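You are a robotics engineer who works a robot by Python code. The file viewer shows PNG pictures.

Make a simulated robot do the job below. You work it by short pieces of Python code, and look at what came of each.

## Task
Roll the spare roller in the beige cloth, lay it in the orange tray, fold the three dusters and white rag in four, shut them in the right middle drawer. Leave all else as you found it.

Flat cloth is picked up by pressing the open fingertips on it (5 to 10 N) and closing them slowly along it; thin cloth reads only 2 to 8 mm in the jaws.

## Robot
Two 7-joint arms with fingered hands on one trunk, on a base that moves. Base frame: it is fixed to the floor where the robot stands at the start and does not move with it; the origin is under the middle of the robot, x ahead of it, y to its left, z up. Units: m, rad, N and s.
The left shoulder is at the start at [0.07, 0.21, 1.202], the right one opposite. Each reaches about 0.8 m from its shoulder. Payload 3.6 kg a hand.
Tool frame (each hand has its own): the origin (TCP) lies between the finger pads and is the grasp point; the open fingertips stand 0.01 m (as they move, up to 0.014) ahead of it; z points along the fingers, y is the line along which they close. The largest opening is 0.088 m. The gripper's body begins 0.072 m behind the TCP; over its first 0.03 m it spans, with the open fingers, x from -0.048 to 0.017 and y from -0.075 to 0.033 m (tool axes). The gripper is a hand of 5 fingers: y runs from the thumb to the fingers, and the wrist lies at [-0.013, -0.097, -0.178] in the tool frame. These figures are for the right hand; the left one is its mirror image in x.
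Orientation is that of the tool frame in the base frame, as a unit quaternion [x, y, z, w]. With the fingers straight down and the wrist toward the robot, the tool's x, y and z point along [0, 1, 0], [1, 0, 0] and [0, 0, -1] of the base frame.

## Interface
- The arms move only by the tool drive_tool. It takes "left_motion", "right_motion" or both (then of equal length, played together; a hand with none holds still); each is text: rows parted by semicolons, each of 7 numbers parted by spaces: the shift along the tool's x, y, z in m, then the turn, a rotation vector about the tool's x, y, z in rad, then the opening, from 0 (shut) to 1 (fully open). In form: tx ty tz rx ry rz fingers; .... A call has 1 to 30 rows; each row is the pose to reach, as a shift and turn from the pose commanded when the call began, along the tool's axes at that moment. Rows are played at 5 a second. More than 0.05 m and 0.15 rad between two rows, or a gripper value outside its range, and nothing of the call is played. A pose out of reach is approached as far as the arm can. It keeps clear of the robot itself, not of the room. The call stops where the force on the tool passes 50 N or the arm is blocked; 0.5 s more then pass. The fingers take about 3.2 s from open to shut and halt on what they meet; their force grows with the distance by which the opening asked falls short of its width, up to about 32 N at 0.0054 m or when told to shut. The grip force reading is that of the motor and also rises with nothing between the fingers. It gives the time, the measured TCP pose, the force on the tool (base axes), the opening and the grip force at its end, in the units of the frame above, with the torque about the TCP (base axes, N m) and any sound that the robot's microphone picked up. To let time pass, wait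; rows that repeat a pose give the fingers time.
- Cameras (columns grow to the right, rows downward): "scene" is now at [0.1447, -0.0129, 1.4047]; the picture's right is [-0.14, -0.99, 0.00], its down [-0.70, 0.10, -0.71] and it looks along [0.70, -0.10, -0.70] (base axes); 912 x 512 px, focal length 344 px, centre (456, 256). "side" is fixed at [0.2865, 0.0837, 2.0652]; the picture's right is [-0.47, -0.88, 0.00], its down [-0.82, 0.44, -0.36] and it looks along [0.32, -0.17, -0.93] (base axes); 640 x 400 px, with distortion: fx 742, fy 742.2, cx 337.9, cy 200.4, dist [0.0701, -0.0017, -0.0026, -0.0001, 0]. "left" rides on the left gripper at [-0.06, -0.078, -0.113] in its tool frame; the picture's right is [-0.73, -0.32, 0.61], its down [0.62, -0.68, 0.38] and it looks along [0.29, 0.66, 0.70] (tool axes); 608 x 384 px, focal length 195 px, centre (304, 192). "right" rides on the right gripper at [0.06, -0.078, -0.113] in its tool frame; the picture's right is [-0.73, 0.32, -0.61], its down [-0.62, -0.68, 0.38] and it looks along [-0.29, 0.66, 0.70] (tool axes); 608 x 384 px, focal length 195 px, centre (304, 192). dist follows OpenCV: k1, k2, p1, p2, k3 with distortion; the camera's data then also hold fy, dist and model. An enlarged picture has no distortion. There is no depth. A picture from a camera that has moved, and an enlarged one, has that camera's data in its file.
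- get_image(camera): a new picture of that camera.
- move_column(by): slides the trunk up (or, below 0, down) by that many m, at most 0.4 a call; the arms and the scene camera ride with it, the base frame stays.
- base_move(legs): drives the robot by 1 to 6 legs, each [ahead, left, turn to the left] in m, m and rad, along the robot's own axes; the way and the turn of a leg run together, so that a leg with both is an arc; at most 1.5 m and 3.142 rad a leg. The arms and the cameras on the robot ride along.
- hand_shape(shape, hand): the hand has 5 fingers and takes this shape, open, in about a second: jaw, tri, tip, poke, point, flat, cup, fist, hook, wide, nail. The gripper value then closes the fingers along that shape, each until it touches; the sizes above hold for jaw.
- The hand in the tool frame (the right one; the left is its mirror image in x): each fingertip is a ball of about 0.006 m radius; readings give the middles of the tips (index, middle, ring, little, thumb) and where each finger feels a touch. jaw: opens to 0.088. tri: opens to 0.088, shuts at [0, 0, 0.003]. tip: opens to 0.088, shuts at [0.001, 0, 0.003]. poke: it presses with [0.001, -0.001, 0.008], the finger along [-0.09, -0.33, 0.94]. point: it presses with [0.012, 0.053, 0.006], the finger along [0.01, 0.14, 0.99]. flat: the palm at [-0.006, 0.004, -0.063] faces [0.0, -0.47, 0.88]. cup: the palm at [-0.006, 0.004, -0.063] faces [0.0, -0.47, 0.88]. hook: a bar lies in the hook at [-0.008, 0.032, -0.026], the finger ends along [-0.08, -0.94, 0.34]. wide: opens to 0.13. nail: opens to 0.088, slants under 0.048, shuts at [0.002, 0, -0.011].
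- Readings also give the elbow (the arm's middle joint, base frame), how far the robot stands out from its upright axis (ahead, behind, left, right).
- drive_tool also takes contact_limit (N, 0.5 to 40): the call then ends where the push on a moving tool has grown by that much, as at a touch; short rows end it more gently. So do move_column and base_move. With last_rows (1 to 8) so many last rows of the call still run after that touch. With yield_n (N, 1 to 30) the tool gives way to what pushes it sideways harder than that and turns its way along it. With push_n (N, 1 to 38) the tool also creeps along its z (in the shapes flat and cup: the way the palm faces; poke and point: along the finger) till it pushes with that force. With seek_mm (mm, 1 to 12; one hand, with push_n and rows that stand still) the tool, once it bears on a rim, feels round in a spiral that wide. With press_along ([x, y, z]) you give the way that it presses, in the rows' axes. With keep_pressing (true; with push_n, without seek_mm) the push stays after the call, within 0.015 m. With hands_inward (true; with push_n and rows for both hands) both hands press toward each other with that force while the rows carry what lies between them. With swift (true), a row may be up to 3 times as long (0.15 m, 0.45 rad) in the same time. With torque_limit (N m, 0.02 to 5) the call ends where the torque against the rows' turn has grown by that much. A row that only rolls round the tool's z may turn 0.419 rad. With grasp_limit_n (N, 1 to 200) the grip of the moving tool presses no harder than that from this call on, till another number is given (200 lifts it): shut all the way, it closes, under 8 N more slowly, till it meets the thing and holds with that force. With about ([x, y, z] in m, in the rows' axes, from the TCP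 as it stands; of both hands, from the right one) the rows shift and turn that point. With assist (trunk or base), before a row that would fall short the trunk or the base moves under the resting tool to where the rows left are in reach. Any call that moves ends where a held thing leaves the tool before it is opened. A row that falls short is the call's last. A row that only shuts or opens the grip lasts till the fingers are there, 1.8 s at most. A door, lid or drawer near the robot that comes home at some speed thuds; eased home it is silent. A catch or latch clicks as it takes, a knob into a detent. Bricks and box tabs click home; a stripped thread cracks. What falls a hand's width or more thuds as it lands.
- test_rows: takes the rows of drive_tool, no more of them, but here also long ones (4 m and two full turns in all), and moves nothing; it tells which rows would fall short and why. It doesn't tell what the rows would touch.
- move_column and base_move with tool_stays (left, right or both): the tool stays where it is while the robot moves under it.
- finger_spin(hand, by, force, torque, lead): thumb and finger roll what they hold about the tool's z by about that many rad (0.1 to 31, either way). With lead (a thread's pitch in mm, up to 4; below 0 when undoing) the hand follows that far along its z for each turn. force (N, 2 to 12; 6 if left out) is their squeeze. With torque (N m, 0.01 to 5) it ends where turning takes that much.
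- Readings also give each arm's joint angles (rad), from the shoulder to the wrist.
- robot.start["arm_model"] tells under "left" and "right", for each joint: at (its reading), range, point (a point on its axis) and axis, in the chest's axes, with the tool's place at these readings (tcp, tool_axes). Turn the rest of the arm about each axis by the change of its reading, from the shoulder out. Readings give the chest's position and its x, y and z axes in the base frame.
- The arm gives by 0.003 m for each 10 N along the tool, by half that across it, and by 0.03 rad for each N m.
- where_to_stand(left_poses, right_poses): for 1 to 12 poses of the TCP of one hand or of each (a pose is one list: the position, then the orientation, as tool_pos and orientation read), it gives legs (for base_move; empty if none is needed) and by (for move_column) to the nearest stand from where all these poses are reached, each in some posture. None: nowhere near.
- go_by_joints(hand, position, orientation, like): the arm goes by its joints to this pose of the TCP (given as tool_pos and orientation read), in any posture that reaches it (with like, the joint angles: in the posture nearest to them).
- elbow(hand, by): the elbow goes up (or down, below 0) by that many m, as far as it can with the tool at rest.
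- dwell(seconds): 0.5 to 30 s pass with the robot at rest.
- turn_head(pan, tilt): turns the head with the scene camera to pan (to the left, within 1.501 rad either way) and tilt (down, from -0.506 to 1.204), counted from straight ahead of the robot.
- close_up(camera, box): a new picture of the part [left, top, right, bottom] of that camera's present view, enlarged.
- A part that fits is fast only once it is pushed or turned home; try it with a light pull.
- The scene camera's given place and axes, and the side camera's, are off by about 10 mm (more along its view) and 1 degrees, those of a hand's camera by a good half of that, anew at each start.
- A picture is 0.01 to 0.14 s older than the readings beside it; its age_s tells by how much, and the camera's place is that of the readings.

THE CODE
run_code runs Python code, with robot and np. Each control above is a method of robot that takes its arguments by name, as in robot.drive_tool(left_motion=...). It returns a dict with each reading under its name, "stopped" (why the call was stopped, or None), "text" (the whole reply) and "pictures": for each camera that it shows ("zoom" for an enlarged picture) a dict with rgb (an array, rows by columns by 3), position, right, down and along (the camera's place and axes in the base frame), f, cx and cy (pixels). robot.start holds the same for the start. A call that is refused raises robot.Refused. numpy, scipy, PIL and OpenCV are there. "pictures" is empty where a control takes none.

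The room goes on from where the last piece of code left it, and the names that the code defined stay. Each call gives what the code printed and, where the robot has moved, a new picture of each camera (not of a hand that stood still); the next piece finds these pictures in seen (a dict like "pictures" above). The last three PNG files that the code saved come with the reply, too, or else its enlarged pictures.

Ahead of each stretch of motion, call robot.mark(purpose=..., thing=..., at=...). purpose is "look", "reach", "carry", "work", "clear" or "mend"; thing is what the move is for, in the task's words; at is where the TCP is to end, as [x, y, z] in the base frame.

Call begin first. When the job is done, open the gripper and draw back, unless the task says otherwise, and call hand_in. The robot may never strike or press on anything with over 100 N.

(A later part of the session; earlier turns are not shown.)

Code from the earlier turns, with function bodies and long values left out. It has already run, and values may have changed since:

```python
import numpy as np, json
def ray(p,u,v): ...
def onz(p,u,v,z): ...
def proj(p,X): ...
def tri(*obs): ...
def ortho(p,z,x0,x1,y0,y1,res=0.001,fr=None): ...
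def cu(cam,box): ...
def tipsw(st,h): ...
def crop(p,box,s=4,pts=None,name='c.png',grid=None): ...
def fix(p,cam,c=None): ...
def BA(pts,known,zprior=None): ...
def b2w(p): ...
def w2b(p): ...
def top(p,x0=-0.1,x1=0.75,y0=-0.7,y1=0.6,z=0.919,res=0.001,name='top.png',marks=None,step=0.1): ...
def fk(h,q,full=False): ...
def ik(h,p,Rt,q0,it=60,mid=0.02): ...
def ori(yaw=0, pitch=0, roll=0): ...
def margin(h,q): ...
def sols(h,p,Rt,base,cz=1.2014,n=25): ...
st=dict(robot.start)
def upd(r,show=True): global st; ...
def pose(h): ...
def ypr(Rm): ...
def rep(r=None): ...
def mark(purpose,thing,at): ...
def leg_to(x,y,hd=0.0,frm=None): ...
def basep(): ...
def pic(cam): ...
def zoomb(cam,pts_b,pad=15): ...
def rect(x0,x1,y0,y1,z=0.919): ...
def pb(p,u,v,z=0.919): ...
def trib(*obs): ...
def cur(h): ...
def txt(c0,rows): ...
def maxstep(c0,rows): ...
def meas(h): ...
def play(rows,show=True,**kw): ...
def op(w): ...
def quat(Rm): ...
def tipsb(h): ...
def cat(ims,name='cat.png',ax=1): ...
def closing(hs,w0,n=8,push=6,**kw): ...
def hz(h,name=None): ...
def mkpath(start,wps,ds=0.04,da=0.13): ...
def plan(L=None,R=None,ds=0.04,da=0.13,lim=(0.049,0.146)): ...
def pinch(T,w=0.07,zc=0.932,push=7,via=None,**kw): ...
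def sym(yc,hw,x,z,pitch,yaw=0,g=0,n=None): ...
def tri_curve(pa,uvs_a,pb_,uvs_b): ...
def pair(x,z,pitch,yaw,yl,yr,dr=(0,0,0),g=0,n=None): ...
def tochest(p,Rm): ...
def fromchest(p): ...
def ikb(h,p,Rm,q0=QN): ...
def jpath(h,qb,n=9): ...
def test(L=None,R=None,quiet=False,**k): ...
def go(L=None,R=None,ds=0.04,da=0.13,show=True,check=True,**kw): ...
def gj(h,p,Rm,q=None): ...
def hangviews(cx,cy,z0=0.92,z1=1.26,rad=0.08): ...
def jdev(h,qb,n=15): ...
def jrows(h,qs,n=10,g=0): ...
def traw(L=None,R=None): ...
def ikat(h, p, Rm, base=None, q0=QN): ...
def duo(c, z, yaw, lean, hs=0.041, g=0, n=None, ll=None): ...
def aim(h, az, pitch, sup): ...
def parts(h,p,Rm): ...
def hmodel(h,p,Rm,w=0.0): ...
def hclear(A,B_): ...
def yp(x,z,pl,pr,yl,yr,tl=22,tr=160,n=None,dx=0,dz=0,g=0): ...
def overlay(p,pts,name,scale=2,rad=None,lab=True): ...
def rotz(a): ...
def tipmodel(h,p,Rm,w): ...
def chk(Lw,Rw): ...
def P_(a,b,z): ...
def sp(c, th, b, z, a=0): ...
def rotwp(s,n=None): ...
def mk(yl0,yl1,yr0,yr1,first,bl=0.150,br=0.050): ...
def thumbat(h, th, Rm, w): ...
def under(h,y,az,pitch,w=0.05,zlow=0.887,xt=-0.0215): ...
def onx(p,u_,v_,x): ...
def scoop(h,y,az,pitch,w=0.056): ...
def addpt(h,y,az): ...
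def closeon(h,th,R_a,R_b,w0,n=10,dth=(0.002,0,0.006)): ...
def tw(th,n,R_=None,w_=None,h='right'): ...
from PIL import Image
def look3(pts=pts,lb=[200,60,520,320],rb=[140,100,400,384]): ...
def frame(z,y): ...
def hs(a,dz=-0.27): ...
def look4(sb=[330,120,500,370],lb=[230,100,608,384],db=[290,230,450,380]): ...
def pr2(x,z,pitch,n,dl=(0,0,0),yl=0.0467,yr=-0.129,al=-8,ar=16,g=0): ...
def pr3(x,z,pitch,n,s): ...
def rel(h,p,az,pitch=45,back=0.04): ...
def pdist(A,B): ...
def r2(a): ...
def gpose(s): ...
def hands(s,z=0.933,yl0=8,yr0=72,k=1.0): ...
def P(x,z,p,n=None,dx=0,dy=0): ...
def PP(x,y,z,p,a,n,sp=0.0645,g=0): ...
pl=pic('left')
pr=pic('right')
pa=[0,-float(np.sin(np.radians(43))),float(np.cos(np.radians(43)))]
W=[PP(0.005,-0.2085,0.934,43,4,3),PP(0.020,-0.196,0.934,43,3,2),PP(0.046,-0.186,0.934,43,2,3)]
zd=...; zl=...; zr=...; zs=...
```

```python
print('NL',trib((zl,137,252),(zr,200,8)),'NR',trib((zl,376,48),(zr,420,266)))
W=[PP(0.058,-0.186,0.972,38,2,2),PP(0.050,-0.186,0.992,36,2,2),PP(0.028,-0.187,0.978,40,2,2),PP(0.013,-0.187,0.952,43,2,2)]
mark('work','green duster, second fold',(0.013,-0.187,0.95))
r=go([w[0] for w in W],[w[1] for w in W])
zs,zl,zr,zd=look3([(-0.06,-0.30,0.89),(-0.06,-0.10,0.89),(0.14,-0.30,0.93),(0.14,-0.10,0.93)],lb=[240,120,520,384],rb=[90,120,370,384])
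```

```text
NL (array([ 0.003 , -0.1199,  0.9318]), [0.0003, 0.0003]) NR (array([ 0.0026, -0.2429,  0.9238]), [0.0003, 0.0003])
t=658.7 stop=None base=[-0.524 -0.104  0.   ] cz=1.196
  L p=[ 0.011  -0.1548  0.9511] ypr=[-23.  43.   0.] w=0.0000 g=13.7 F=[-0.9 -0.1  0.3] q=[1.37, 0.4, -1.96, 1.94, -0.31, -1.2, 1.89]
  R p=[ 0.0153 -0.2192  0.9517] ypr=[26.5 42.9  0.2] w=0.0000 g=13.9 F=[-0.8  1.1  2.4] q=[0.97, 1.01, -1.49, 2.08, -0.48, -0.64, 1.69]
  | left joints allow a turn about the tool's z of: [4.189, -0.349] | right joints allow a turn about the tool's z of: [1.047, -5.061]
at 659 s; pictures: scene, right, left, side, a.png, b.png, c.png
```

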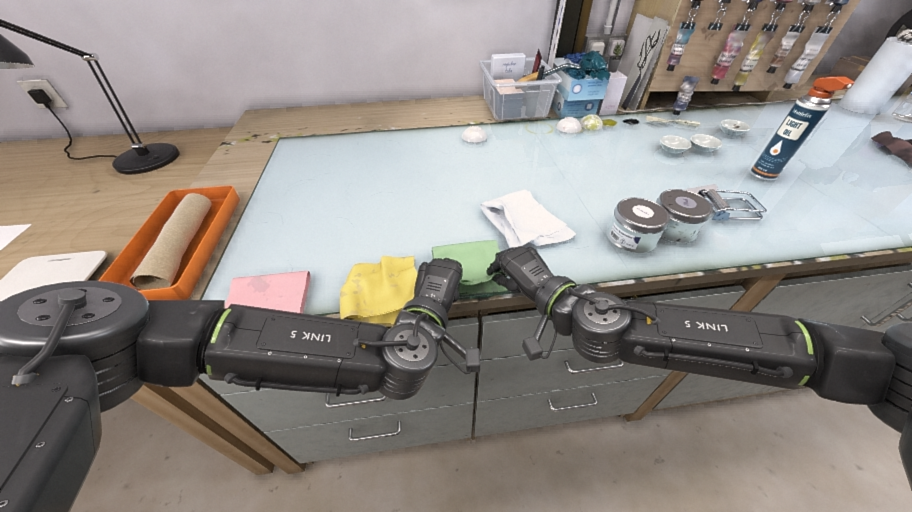

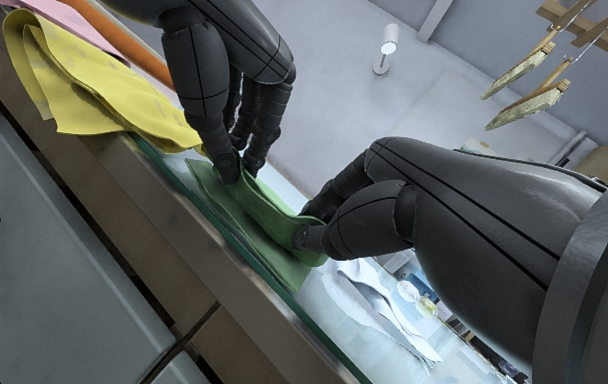

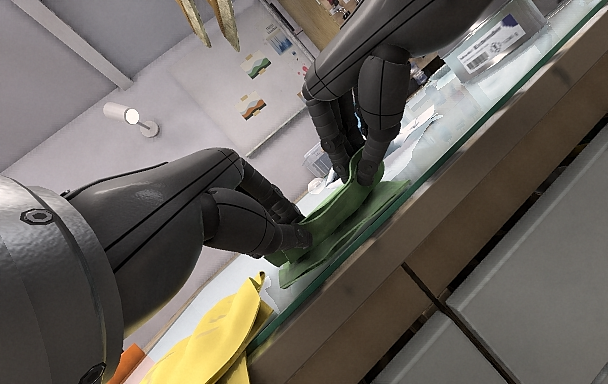

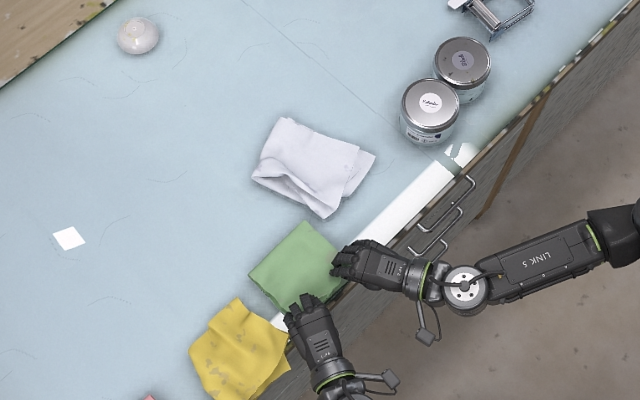

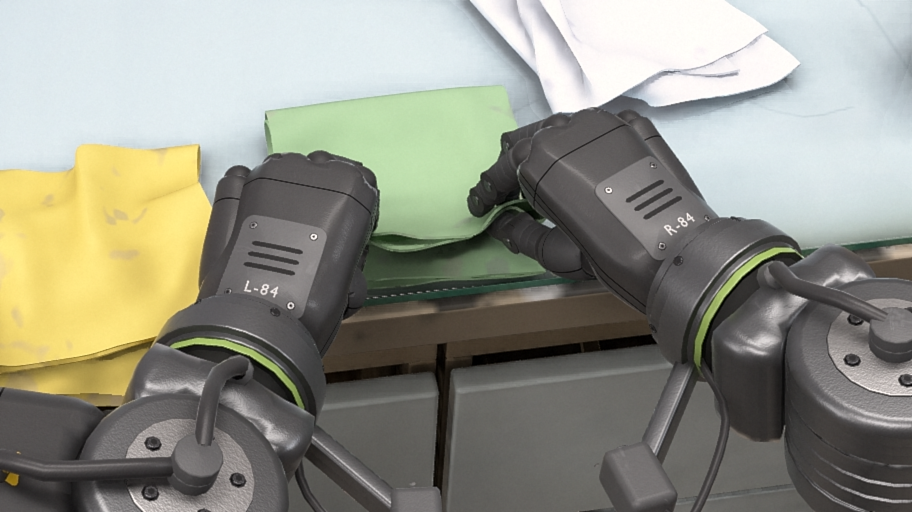

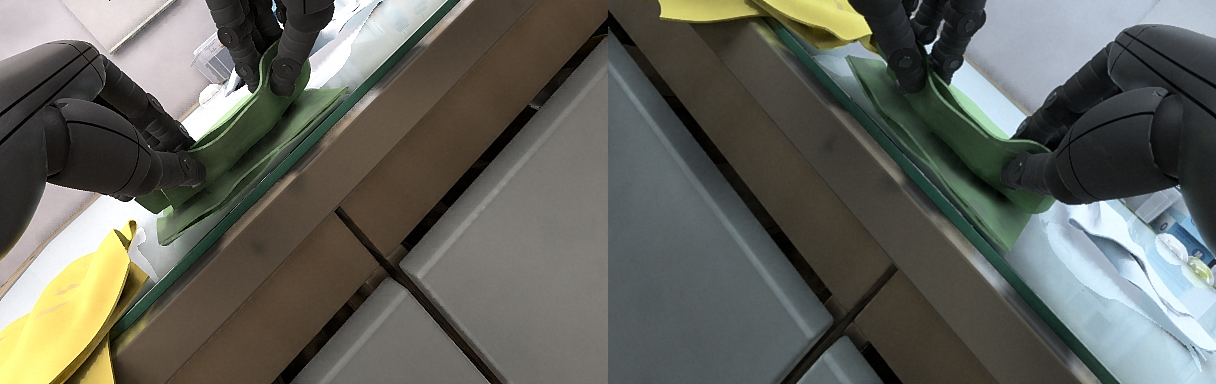

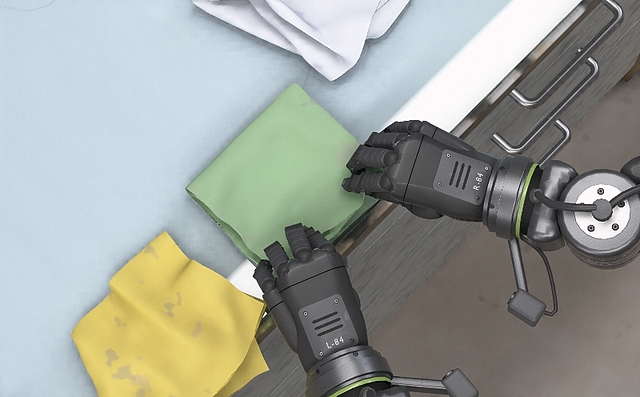

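```python
Lw=rel('left',(0.0125,-0.1555,0.941),-23,back=0.045); Rw=rel('right',(0.0155,-0.219,0.941),27,back=0.045)
print(chk(Lw,Rw))
mark('clear','green duster',(-0.02,-0.187,0.965))
r=go(Lw,Rw)
zs,zl,zr,zd=look3([(-0.06,-0.27,0.89),(-0.06,0.08,0.89),(0.14,-0.27,0.93),(0.14,0.08,0.93)],lb=[200,120,520,384],rb=[0,0,370,384])
```

```text
(9, np.float64(0.057), np.float64(0.064), np.float64(0.023), 7)
t=661.0 stop=None base=[-0.524 -0.104  0.   ] cz=1.196
  L p=[-0.025  -0.1577  0.9666] ypr=[-22.7  45.   -0.3] w=0.0204 g=0.0 F=[-1.   0.3 -0.5] q=[1.28, 0.43, -1.88, 2.07, -0.37, -1.31, 1.78]
  R p=[-0.0227 -0.2155  0.9661] ypr=[27.4 45.  -0.3] w=0.0216 g=0.0 F=[-0.6  1.1  2.4] q=[0.91, 1.07, -1.47, 2.23, -0.55, -0.71, 1.69]
  | left joints allow a turn about the tool's z of: [3.491, -0.873] | right joints allow a turn about the tool's z of: [0.873, -4.712]
at 661 s; pictures: scene, right, left, side, a.png, b.png, c.png
```

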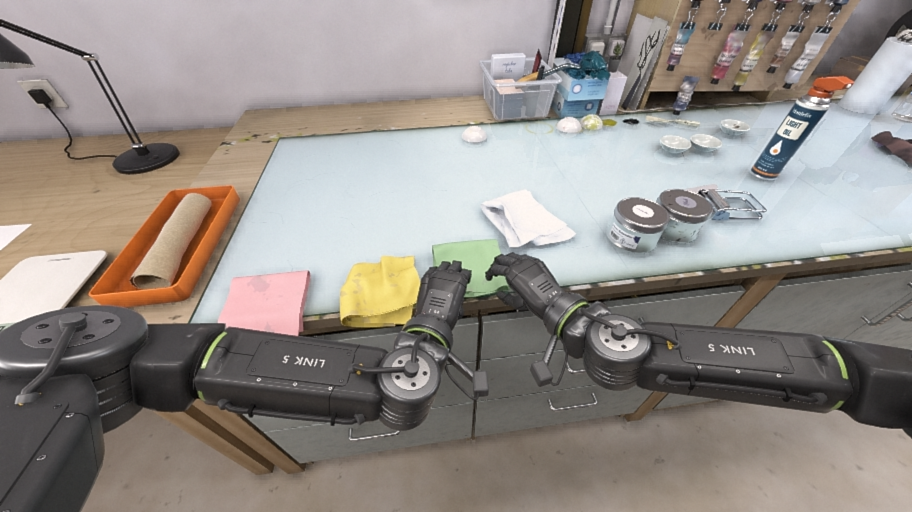

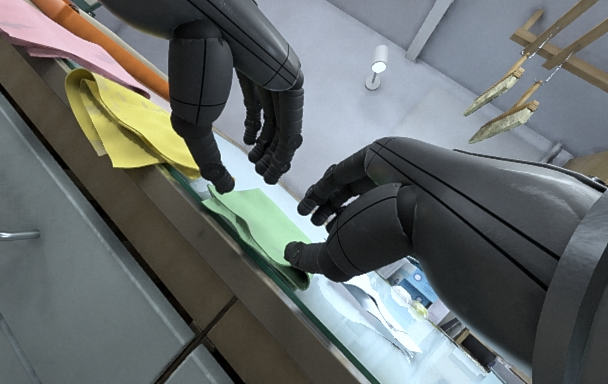

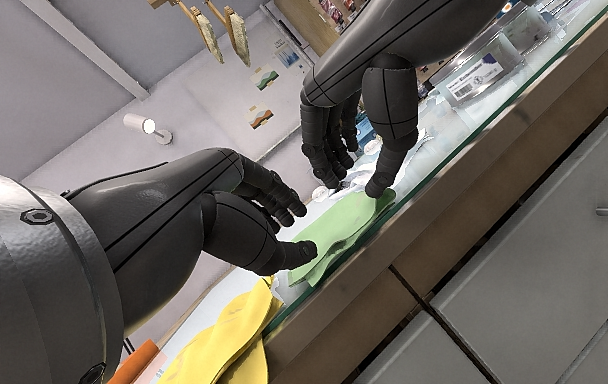

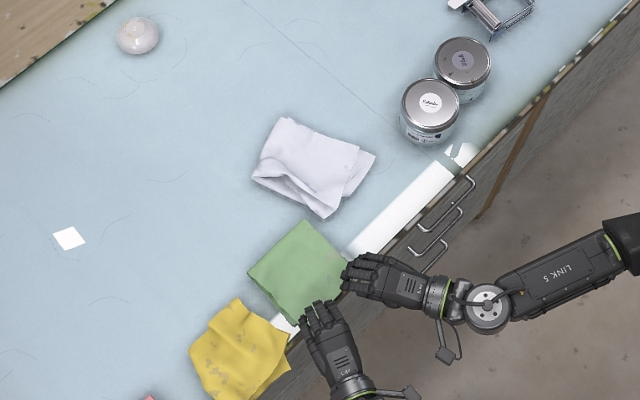

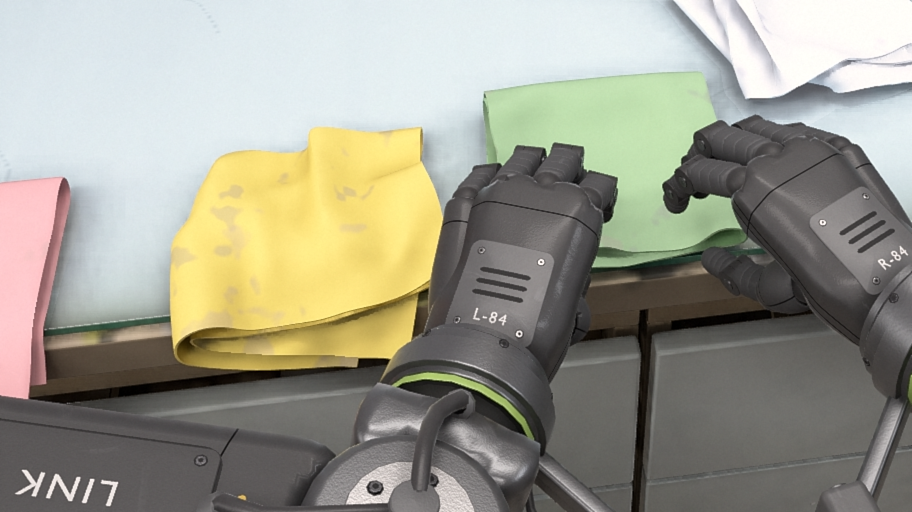

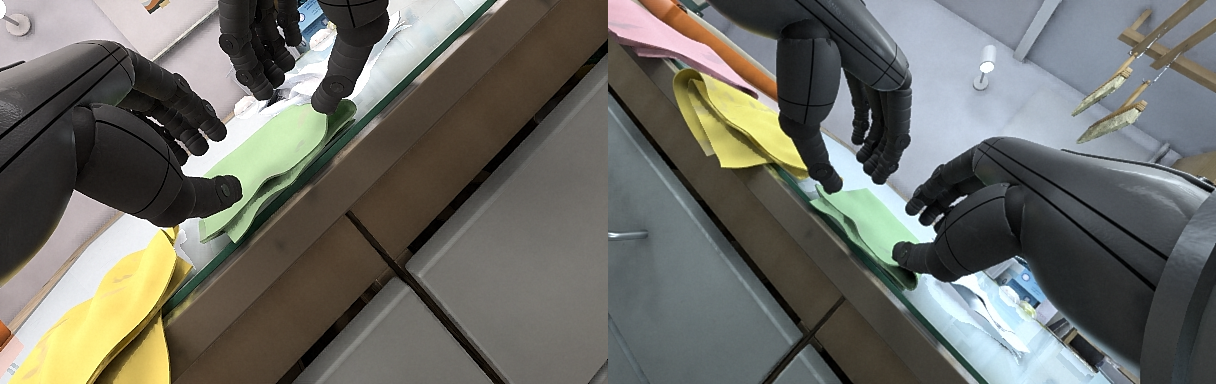

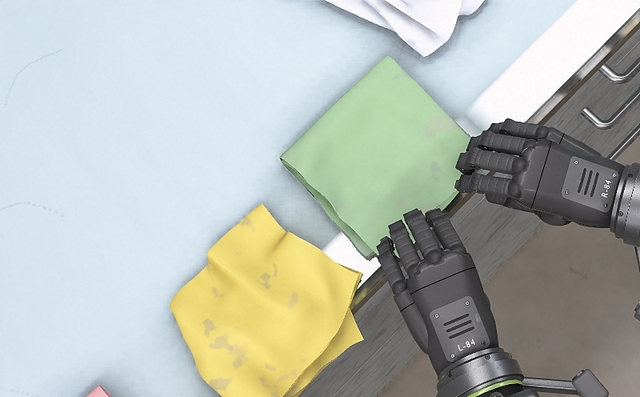

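```python
pr=pic('right')
zy=fix(cu('right',[50,55,220,180]),'right'); Image.fromarray(zy['rgb']).save('a.png')
zs=zoomb('scene',[(-0.05,-0.11,0.9),(-0.05,0.06,0.9),(0.12,-0.11,0.93),(0.12,0.06,0.93)],pad=6); Image.fromarray(zs['rgb']).save('b.png')
zd=zoomb('side',[(-0.05,-0.11,0.9),(-0.05,0.06,0.9),(0.12,-0.11,0.93),(0.12,0.06,0.93)],pad=6); Image.fromarray(zd['rgb']).save('c.png')
```

```text
at 661 s; pictures: a.png, b.png, c.png
```

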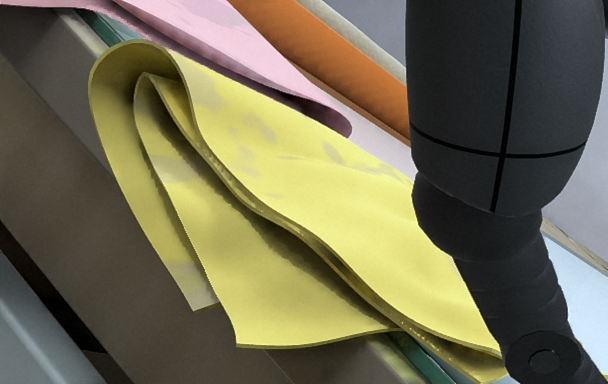

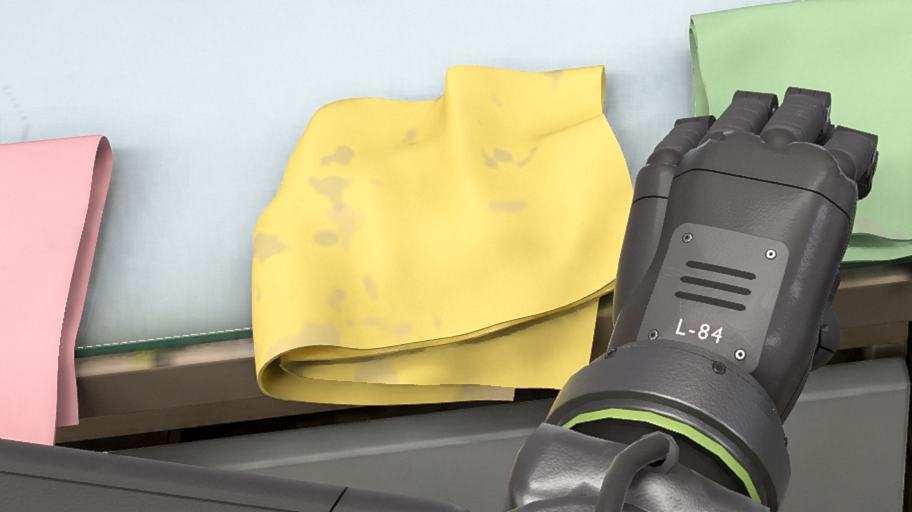

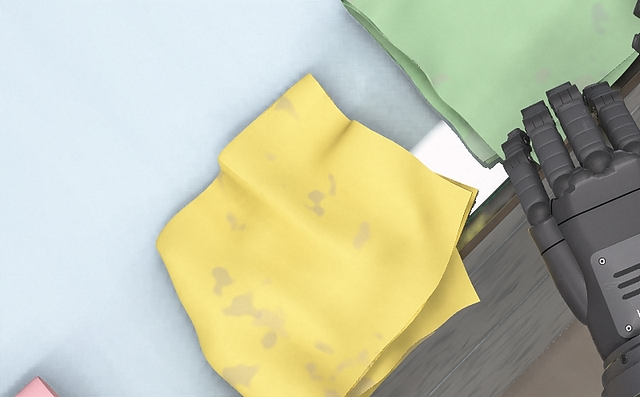

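```python
Ye=np.array([(0.107,-0.085),(0.067,-0.082),(0.008,-0.101),(-0.044,-0.066),(-0.046,0.035),(-0.03,0.052),(0.062,0.042),(0.098,0.026),(0.106,-0.021)])
Gp=np.array([(-0.005,-0.112),(0.112,-0.113),(0.118,-0.24),(-0.005,-0.245)]); Pk=np.array([(-0.035,0.103),(0.092,0.103),(0.092,0.235),(-0.035,0.235)])
P0=np.array([0.042,-0.015]); P1=np.array([0.052,-0.008])
def ypose(s):
    a=-99*(s*s*(3-2*s)); c=P0+(P1-P0)*s+np.array([0.075*np.sin(np.pi*s)**0.8,0.014*np.sin(np.pi*s)]); return a,c
for s in np.linspace(0,1,11):
    a,c=ypose(s); G=(Ye-P0)@r2(a).T+c; print(round(s,1),round(a),c.round(3),round(pdist(G,Gp),3),round(pdist(G,Pk),3),G[:,0].min().round(3))
print(G.round(3).tolist())
b=basep(); tb=np.array([-0.47,-0.045]); off=np.r_[b[:2]-tb,0]
def yl_(s,z,y0=14): a,c=ypose(s); return (np.r_[c,z],ori(y0+a,10),0)
Lw=[(np.array([0.03,-0.06,0.99]),ori(-10,30),0),yl_(0,0.96),yl_(0,0.934)]+[yl_(s,0.934) for s in np.linspace(0,1,15)[1:]]
print(test([(w[0]+off,)+w[1:] for w in Lw],None))
```

```text
0.0 0 [ 0.042 -0.015] 0.011 0.051 -0.046
0.1 -3 [ 0.072 -0.01 ] 0.018 0.043 -0.016
0.2 -10 [ 0.093 -0.005] 0.029 0.03 -0.001
0.3 -21 [ 0.108 -0.002] 0.034 0.016 0.01
0.4 -35 [0.118 0.001] 0.027 0.007 0.018
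0.5 -50 [0.122 0.003] 0.021 0.008 0.027
0.6 -64 [0.12  0.003] 0.026 0.015 0.028
0.7 -78 [0.112 0.001] 0.035 0.017 0.021
0.8 -89 [ 0.099 -0.001] 0.045 0.017 0.012
0.9 -96 [ 0.08  -0.004] 0.045 0.016 -0.001
1.0 -99 [ 0.052 -0.008] 0.042 0.018 -0.028
[[-0.027, -0.061], [-0.018, -0.022], [-0.028, 0.039], [0.015, 0.085], [0.115, 0.071], [0.129, 0.053], [0.105, -0.037], [0.084, -0.07], [0.036, -0.07]]
31 rows: left hand would fall short: row 5, 6, 7, 8, 9, 10, 11, 12, 13, 14, 15 (row 5: the arm would meet the robot's body; short by 0.014 m and 0.157 rad; another posture of the arm reaches the last pose; with assist the robot looks for a place from which the rows are in reach)
False
at 661 s; pictures: scene, side
```

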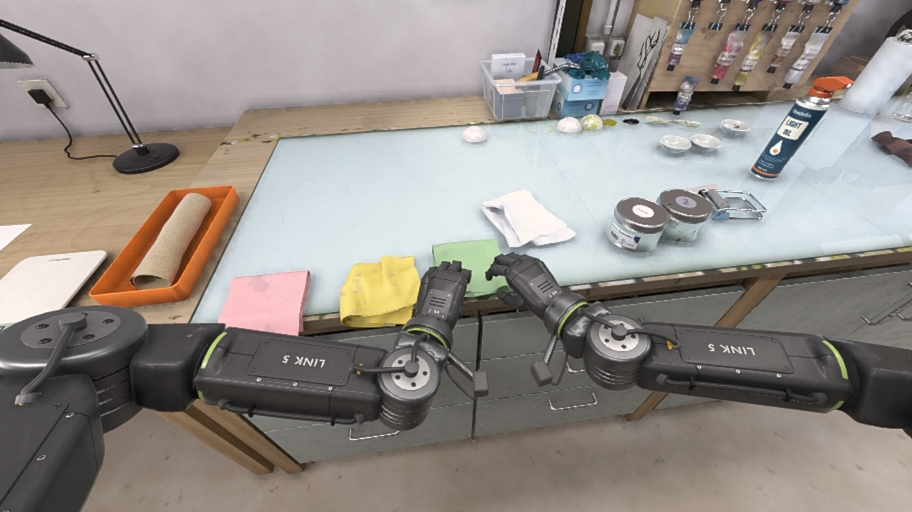

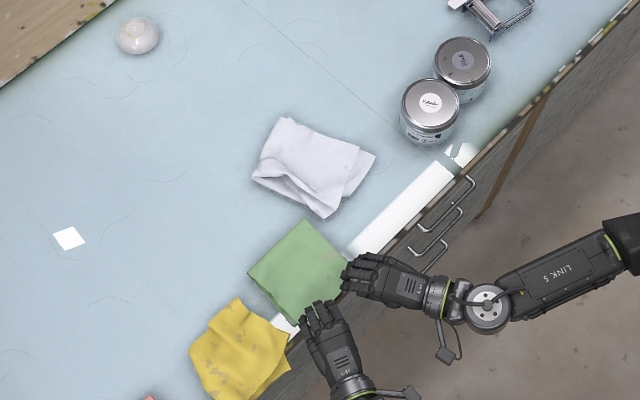

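```python
for tb,y0 in (((-0.465,-0.104),12),((-0.465,-0.104),4),((-0.465,-0.09),4)):
    off=np.r_[b[:2]-np.array(tb),0]
    Lw=[(np.array([0.03,-0.07,0.99]),ori(-15,30),0),yl_(0,0.96,y0),yl_(0,0.934,y0)]+[yl_(s,0.934,y0) for s in np.linspace(0,1,15)[1:]]
    print(tb,y0,test([(w[0]+off,)+w[1:] for w in Lw],None))
```

```text
32 rows: every row is in reach
(-0.465, -0.104) 12 True
31 rows: every row is in reach
(-0.465, -0.104) 4 True
31 rows: every row is in reach
(-0.465, -0.09) 4 True
at 661 s; pictures: scene, side
```

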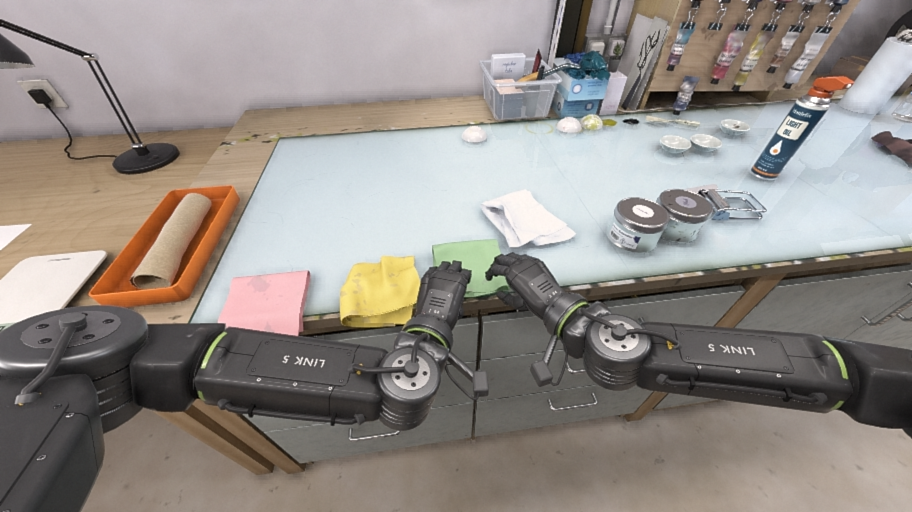

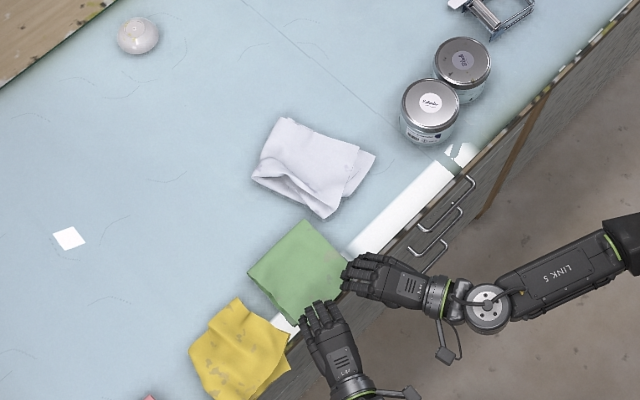

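```python
mark('reach','yellow duster',(0.042,-0.015,0.935))
upd(robot.base_move(legs=[leg_to(-0.465,-0.097)]),False)
y0=6
Lw=[(np.array([0.036,-0.09,0.985]),ori(-15,32),0,3),yl_(0,0.962,y0)+(4,),yl_(0,0.942,y0)+(2,)]
pR,RR=pose('right'); print(chk(Lw+[yl_(s,0.934,y0) for s in np.linspace(0,1,8)],[(pR,RR,0)]))
r=go(Lw,None)
r=go([yl_(0,0.937,y0)+(5,)],None,check=False,push_n=4)
```

```text
(27, np.float64(0.076), np.float64(0.231), np.float64(0.038), 0)
t=665.3 stop=None base=[-0.465 -0.097  0.   ] cz=1.194
  L p=[ 0.0428 -0.015   0.9413] ypr=[ 6.   9.9 -0.1] w=0.0000 g=13.9 F=[ 0.3 -0.1 -0.5] q=[1.71, 0.54, -2.04, 2.09, 0.62, -1.35, 1.92]
  R p=[ 0.0365 -0.2086  0.9662] ypr=[27.4 45.  -0.3] w=0.0216 g=0.0 F=[-0.8  0.8  2.3] q=[0.92, 1.08, -1.47, 2.23, -0.55, -0.71, 1.69]
  | left joints allow a turn about the tool's z of: [1.222, -1.745]
t=666.7 stop=None base=[-0.466 -0.097  0.   ] cz=1.194
  L p=[ 0.043  -0.0145  0.9318] ypr=[ 5.8 10.  -0.1] w=0.0000 g=13.7 F=[0.6 0.  3.5] q=[1.68, 0.54, -2.05, 2.08, 0.6, -1.34, 1.93]
  R p=[ 0.0361 -0.2085  0.9665] ypr=[27.4 45.  -0.3] w=0.0216 g=0.0 F=[-0.9  1.1  2.5] q=[0.92, 1.08, -1.47, 2.23, -0.55, -0.71, 1.69]
  | left joints allow a turn about the tool's z of: [1.222, -1.571]
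at 667 s; pictures: scene, right, left, side
```

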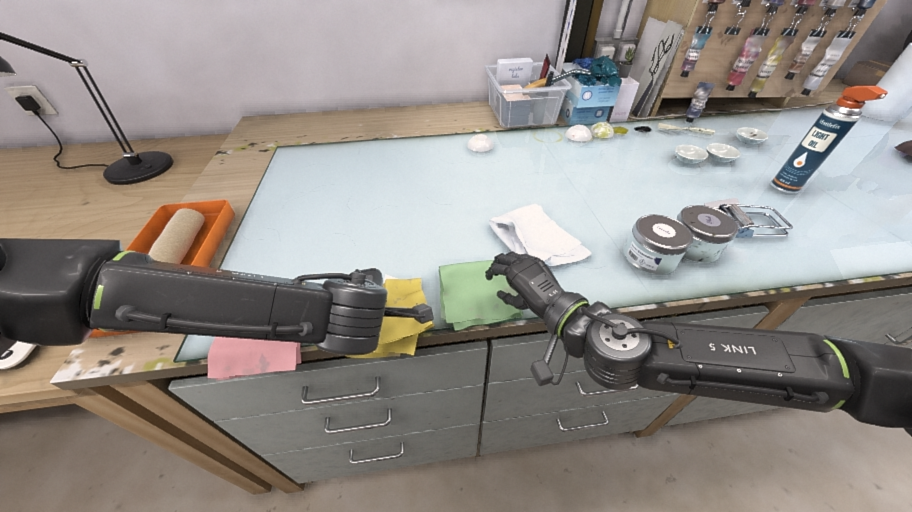

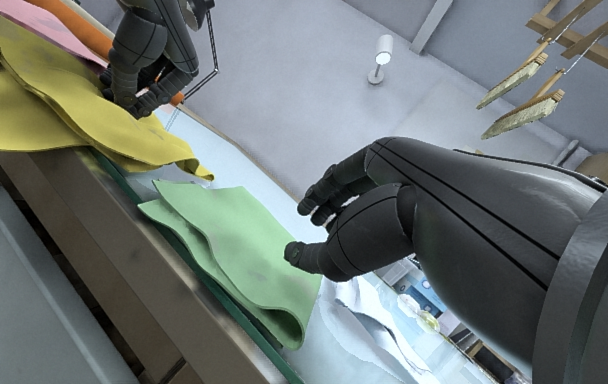

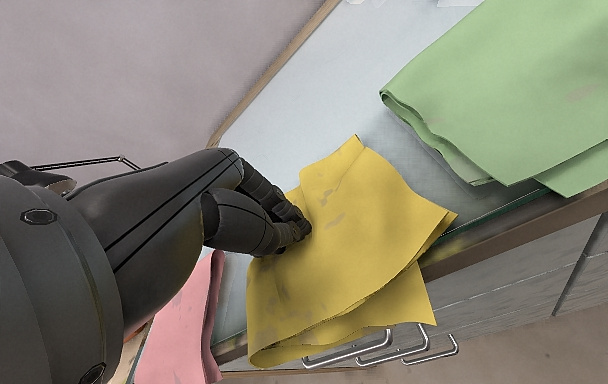

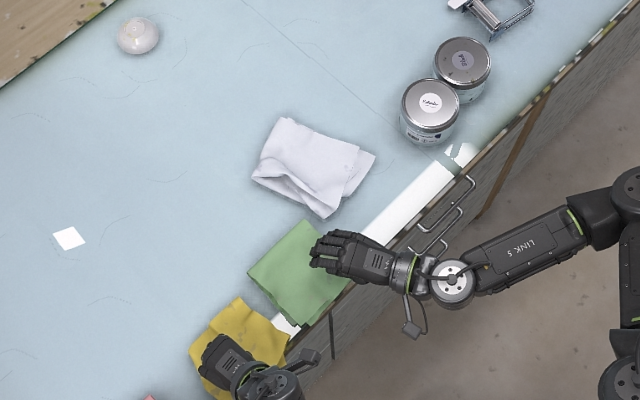

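```python
Lw=[yl_(s,0.9318,y0)+(1,) for s in np.linspace(0,0.9,19)[1:]]
mark('work','yellow duster',Lw[-1][0])
r=go(Lw,None,push_n=3.5)
YB=[(-0.05,-0.11,0.9),(-0.05,0.12,0.9),(0.17,-0.11,0.93),(0.17,0.12,0.93)]
zs,zl,zr,zd=look3(YB,lb=[200,100,608,384],rb=[0,0,300,220])
```

```text
t=669.8 stop=None base=[-0.465 -0.096  0.   ] cz=1.194
  L p=[0.1222 0.0023 0.9318] ypr=[-46.6  10.5   0.1] w=0.0000 g=13.9 F=[-0.3 -0.4  1.7] q=[1.97, 0.49, -2.55, 1.64, 1.13, 0.01, 0.85]
  R p=[ 0.0363 -0.2083  0.9665] ypr=[27.4 45.  -0.3] w=0.0216 g=0.1 F=[-0.9  0.9  2.1] q=[0.92, 1.08, -1.47, 2.23, -0.55, -0.71, 1.69]
  | left hand out of reach, approached as far as the arm can: row 11 (row 11: joint 3 at its end (1 is at the shoulder); short by 0.0 m and 0.07 rad) | left joints allow a turn about the tool's z of: [0.0, -2.618]
at 671 s; pictures: scene, left, side, a.png, b.png, c.png
```

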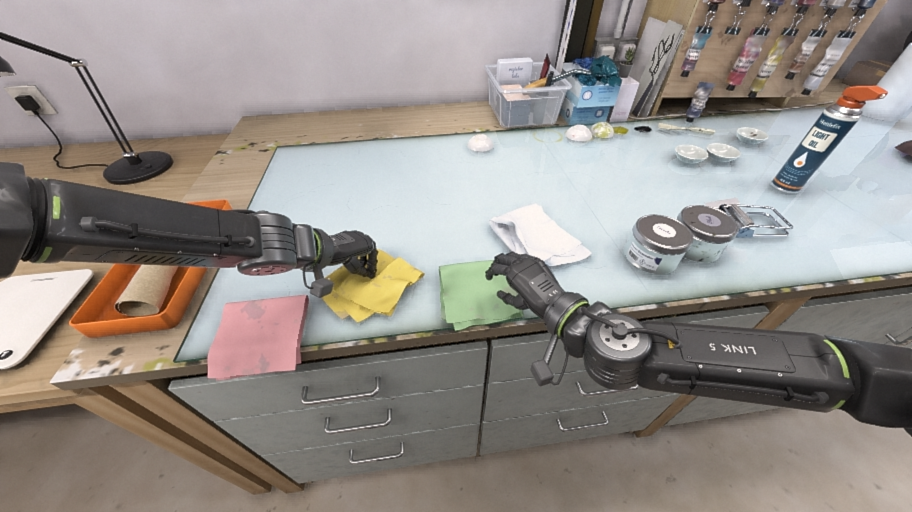

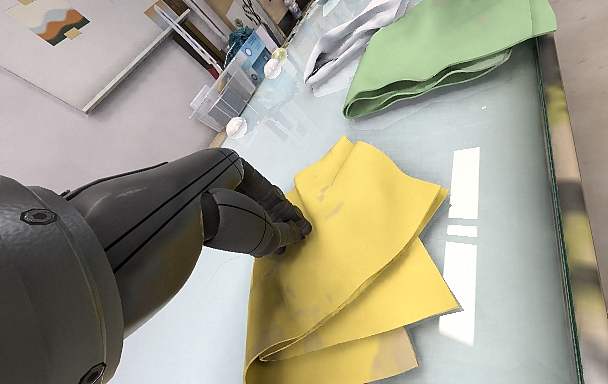

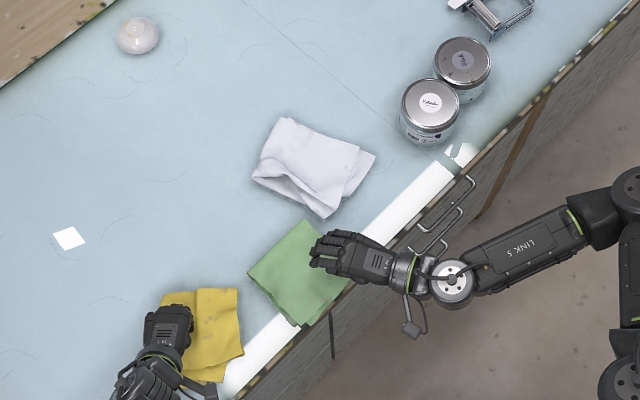

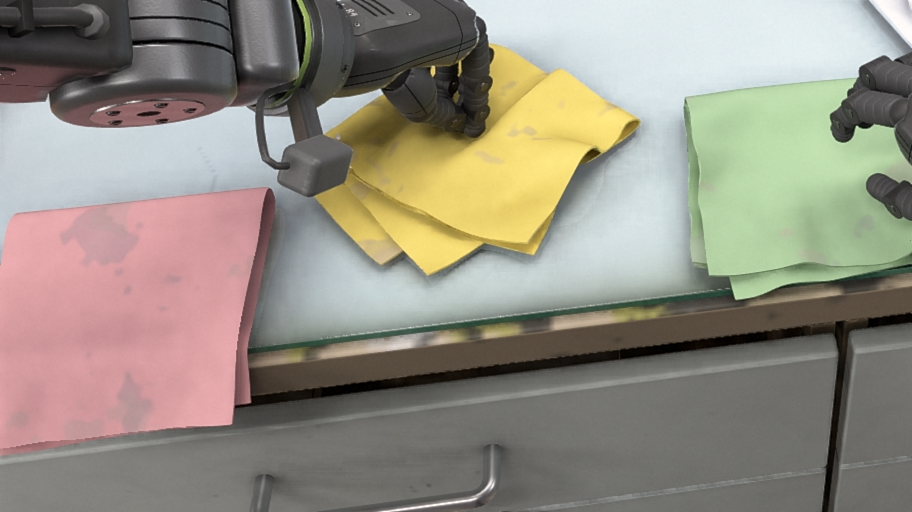

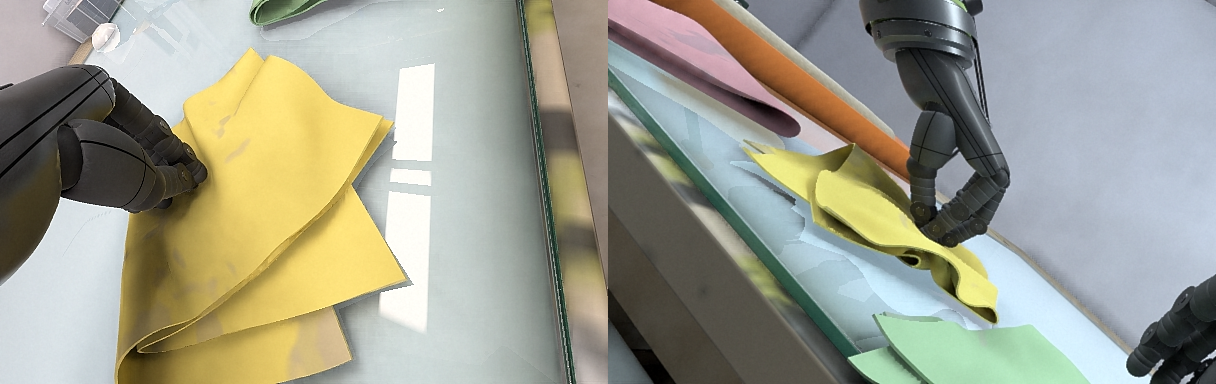

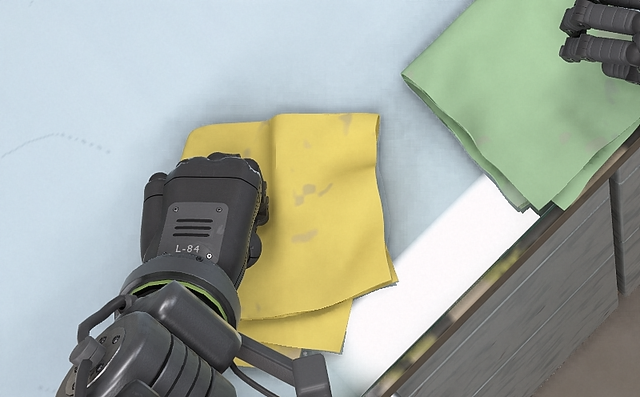

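```python
print(st['left_elbow'])
r=robot.elbow(hand='left',by=-0.14); upd(r,False); rep(r); print(st['left_elbow'])
Lw=[yl_(s,0.9318,y0)+(1,) for s in np.linspace(0.55,0.9,8)]
print(test(Lw,None))
```

```text
[0.275, 0.341, 1.28]
t=675.4 stop=None base=[-0.465 -0.097  0.   ] cz=1.196
  L p=[0.1225 0.0026 0.9318] ypr=[-46.6  10.2   0.1] w=0.0000 g=13.8 F=[-0.2 -0.   1.6] q=[1.98, 0.47, -2.57, 1.63, 1.41, 0.03, 0.58]
  R p=[ 0.0363 -0.2085  0.9664] ypr=[27.4 45.  -0.3] w=0.0216 g=0.1 F=[-0.9  0.8  2.3] q=[0.91, 1.08, -1.47, 2.23, -0.55, -0.71, 1.69]
  | left hand out of reach, approached as far as the arm can: row 1
[0.278, 0.337, 1.284]
8 rows: every row is in reach
True
at 676 s; pictures: scene, side
```

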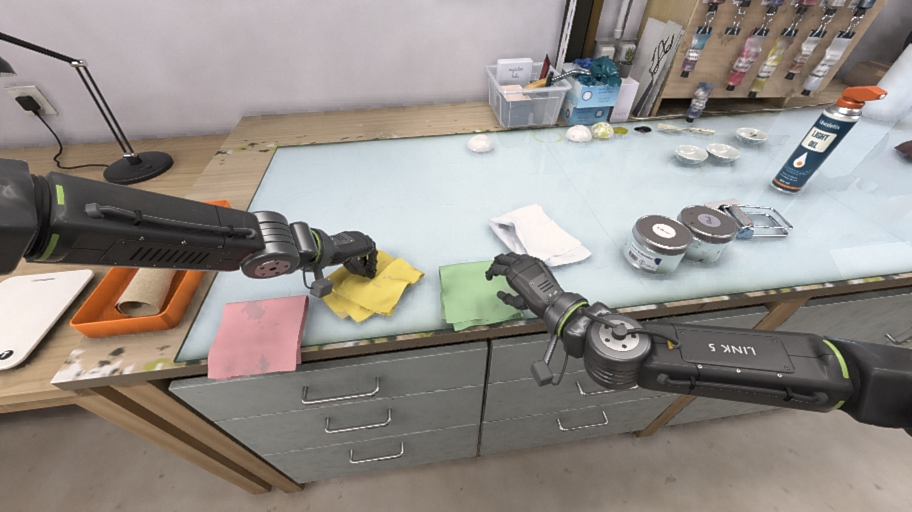

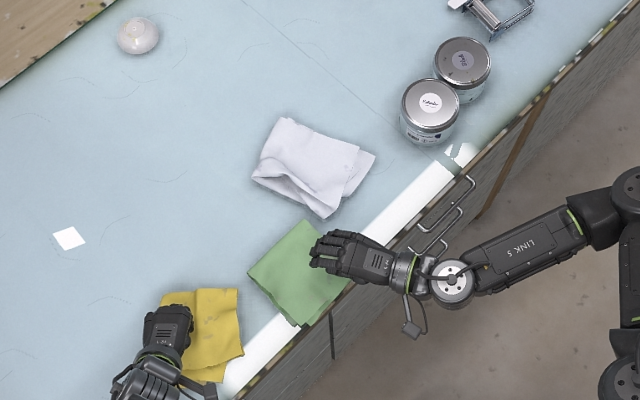

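```python
A=pb(zd,380,114,0.927); B=pb(zd,396,282,0.924); pL,RL=pose('left')
ang=np.degrees(np.arctan2(*(A-B)[[1,0]])); print(A.round(4),B.round(4),ang)
da=-90-ang; 
for nm,uv in (('c1',(390,283)),('c3',(342,352)),('crease end',(380,114))):
    q=pb(zd,*uv,0.924)[:2]-pL[:2]; print(nm,q.round(3),(r2(da)@q).round(3))
Lw=[]
for s in np.linspace(0,1,9)[1:]:
    Lw.append((np.array([0.1225-0.035*s*s,0.0026-0.008*s,0.9318]),ori(-46.6+da*s,10),0,1))
print(test(Lw,None))
mark('work','yellow duster',Lw[-1][0])
r=go(Lw,None,push_n=3.5)
zs,zl,zr,zd=look3(YB,lb=[200,100,608,384],rb=[0,0,300,220])
```

```text
[ 0.1156 -0.0955  0.927 ] [ 0.0332 -0.0315  0.924 ] -37.804820179522125
c1 [-0.087 -0.031] [-0.078  0.05 ]
c3 [-0.097  0.017] [-0.046  0.087]
crease end [-0.006 -0.098] [-0.081 -0.056]
8 rows: every row is in reach
True
t=678.2 stop=None base=[-0.465 -0.097  0.   ] cz=1.195
  L p=[0.1225 0.0026 0.9318] ypr=[-46.6  10.2   0.1] w=0.0000 g=14.4 F=[-0.2  0.1  1.8] q=[1.98, 0.47, -2.57, 1.63, 1.41, 0.03, 0.59]
  R p=[ 0.0363 -0.2085  0.9664] ypr=[27.4 45.  -0.3] w=0.0216 g=0.0 F=[-1.1  0.6  2. ] q=[0.91, 1.08, -1.47, 2.23, -0.55, -0.71, 1.69]
  | left hand out of reach, approached as far as the arm can: row 1 (row 1: joint 3 at its end (1 is at the shoulder); short by 0.001 m and 0.105 rad) | left joints allow a turn about the tool's z of: [0.0, 0.0]
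at 679 s; pictures: scene, side, a.png, b.png, c.png
```

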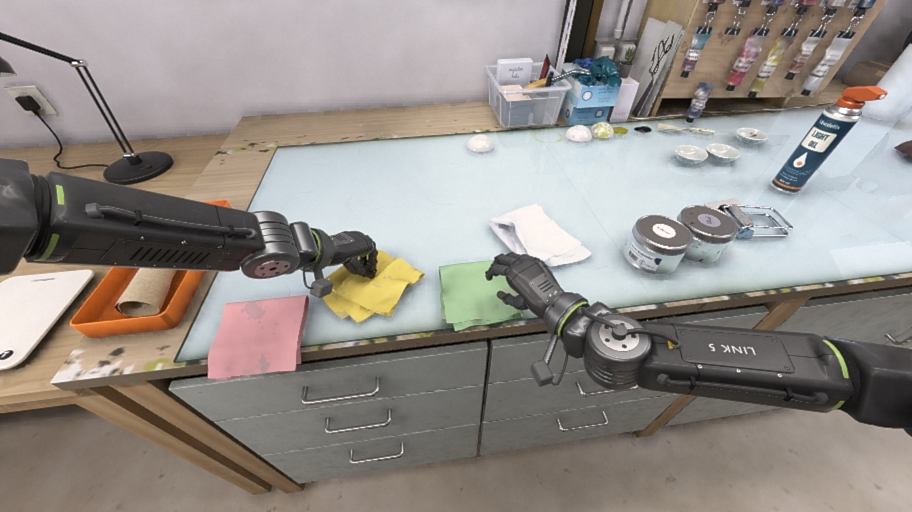

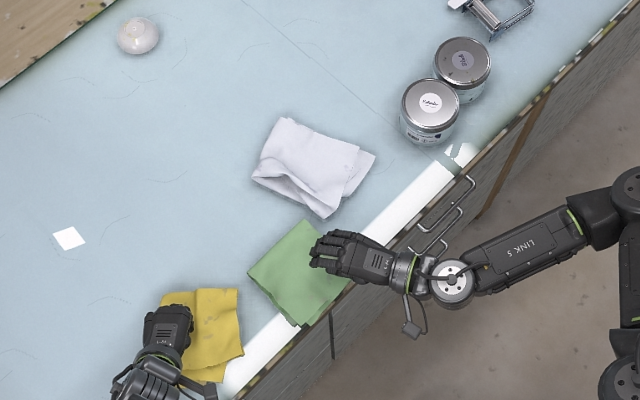

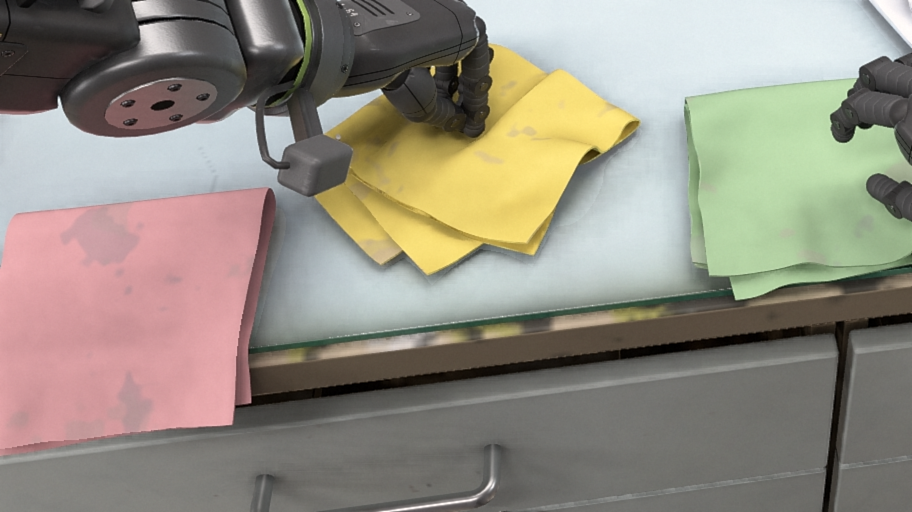

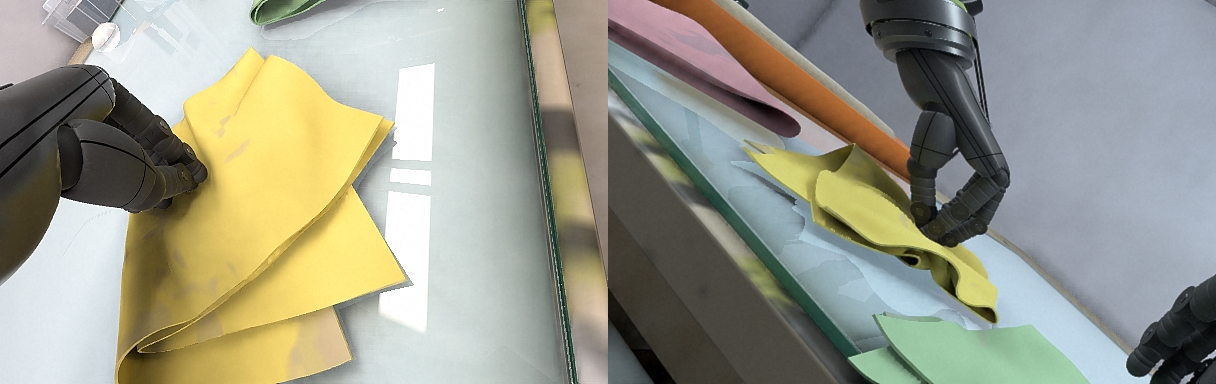

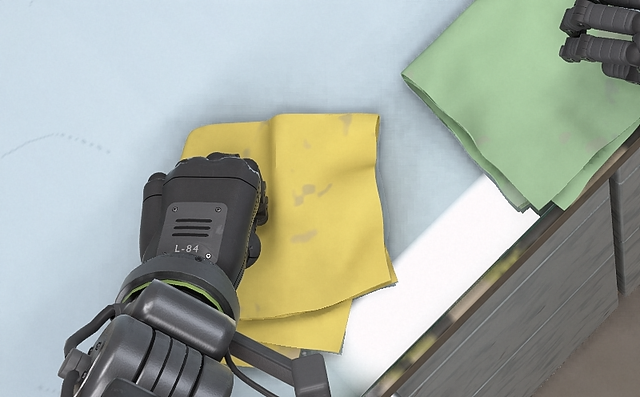

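```python
Lw=[(np.array([0.1225-0.035*s*s,0.0026-0.008*s,0.9313]),ori(-46.6+da*s,10),0,1) for s in np.linspace(0,1,9)[1:]]
r=go(Lw,None)
zs,zl,zr,zd=look3(YB,lb=[200,100,608,384],rb=[0,0,300,220])
```

```text
t=684.8 stop=None base=[-0.465 -0.097  0.   ] cz=1.195
  L p=[ 0.0877 -0.0039  0.9314] ypr=[-98.4  10.2  -0.1] w=0.0000 g=14.5 F=[1.  0.7 4.2] q=[1.57, 0.57, -1.94, 1.21, -0.55, 1.0, 1.62]
  R p=[ 0.0363 -0.2085  0.9664] ypr=[27.4 45.  -0.3] w=0.0216 g=0.0 F=[-0.8  0.5  2.1] q=[0.91, 1.08, -1.47, 2.23, -0.55, -0.71, 1.69]
  | left joints allow a turn about the tool's z of: [0.524, -0.873]
at 685 s; pictures: scene, left, side, a.png, b.png, c.png
```

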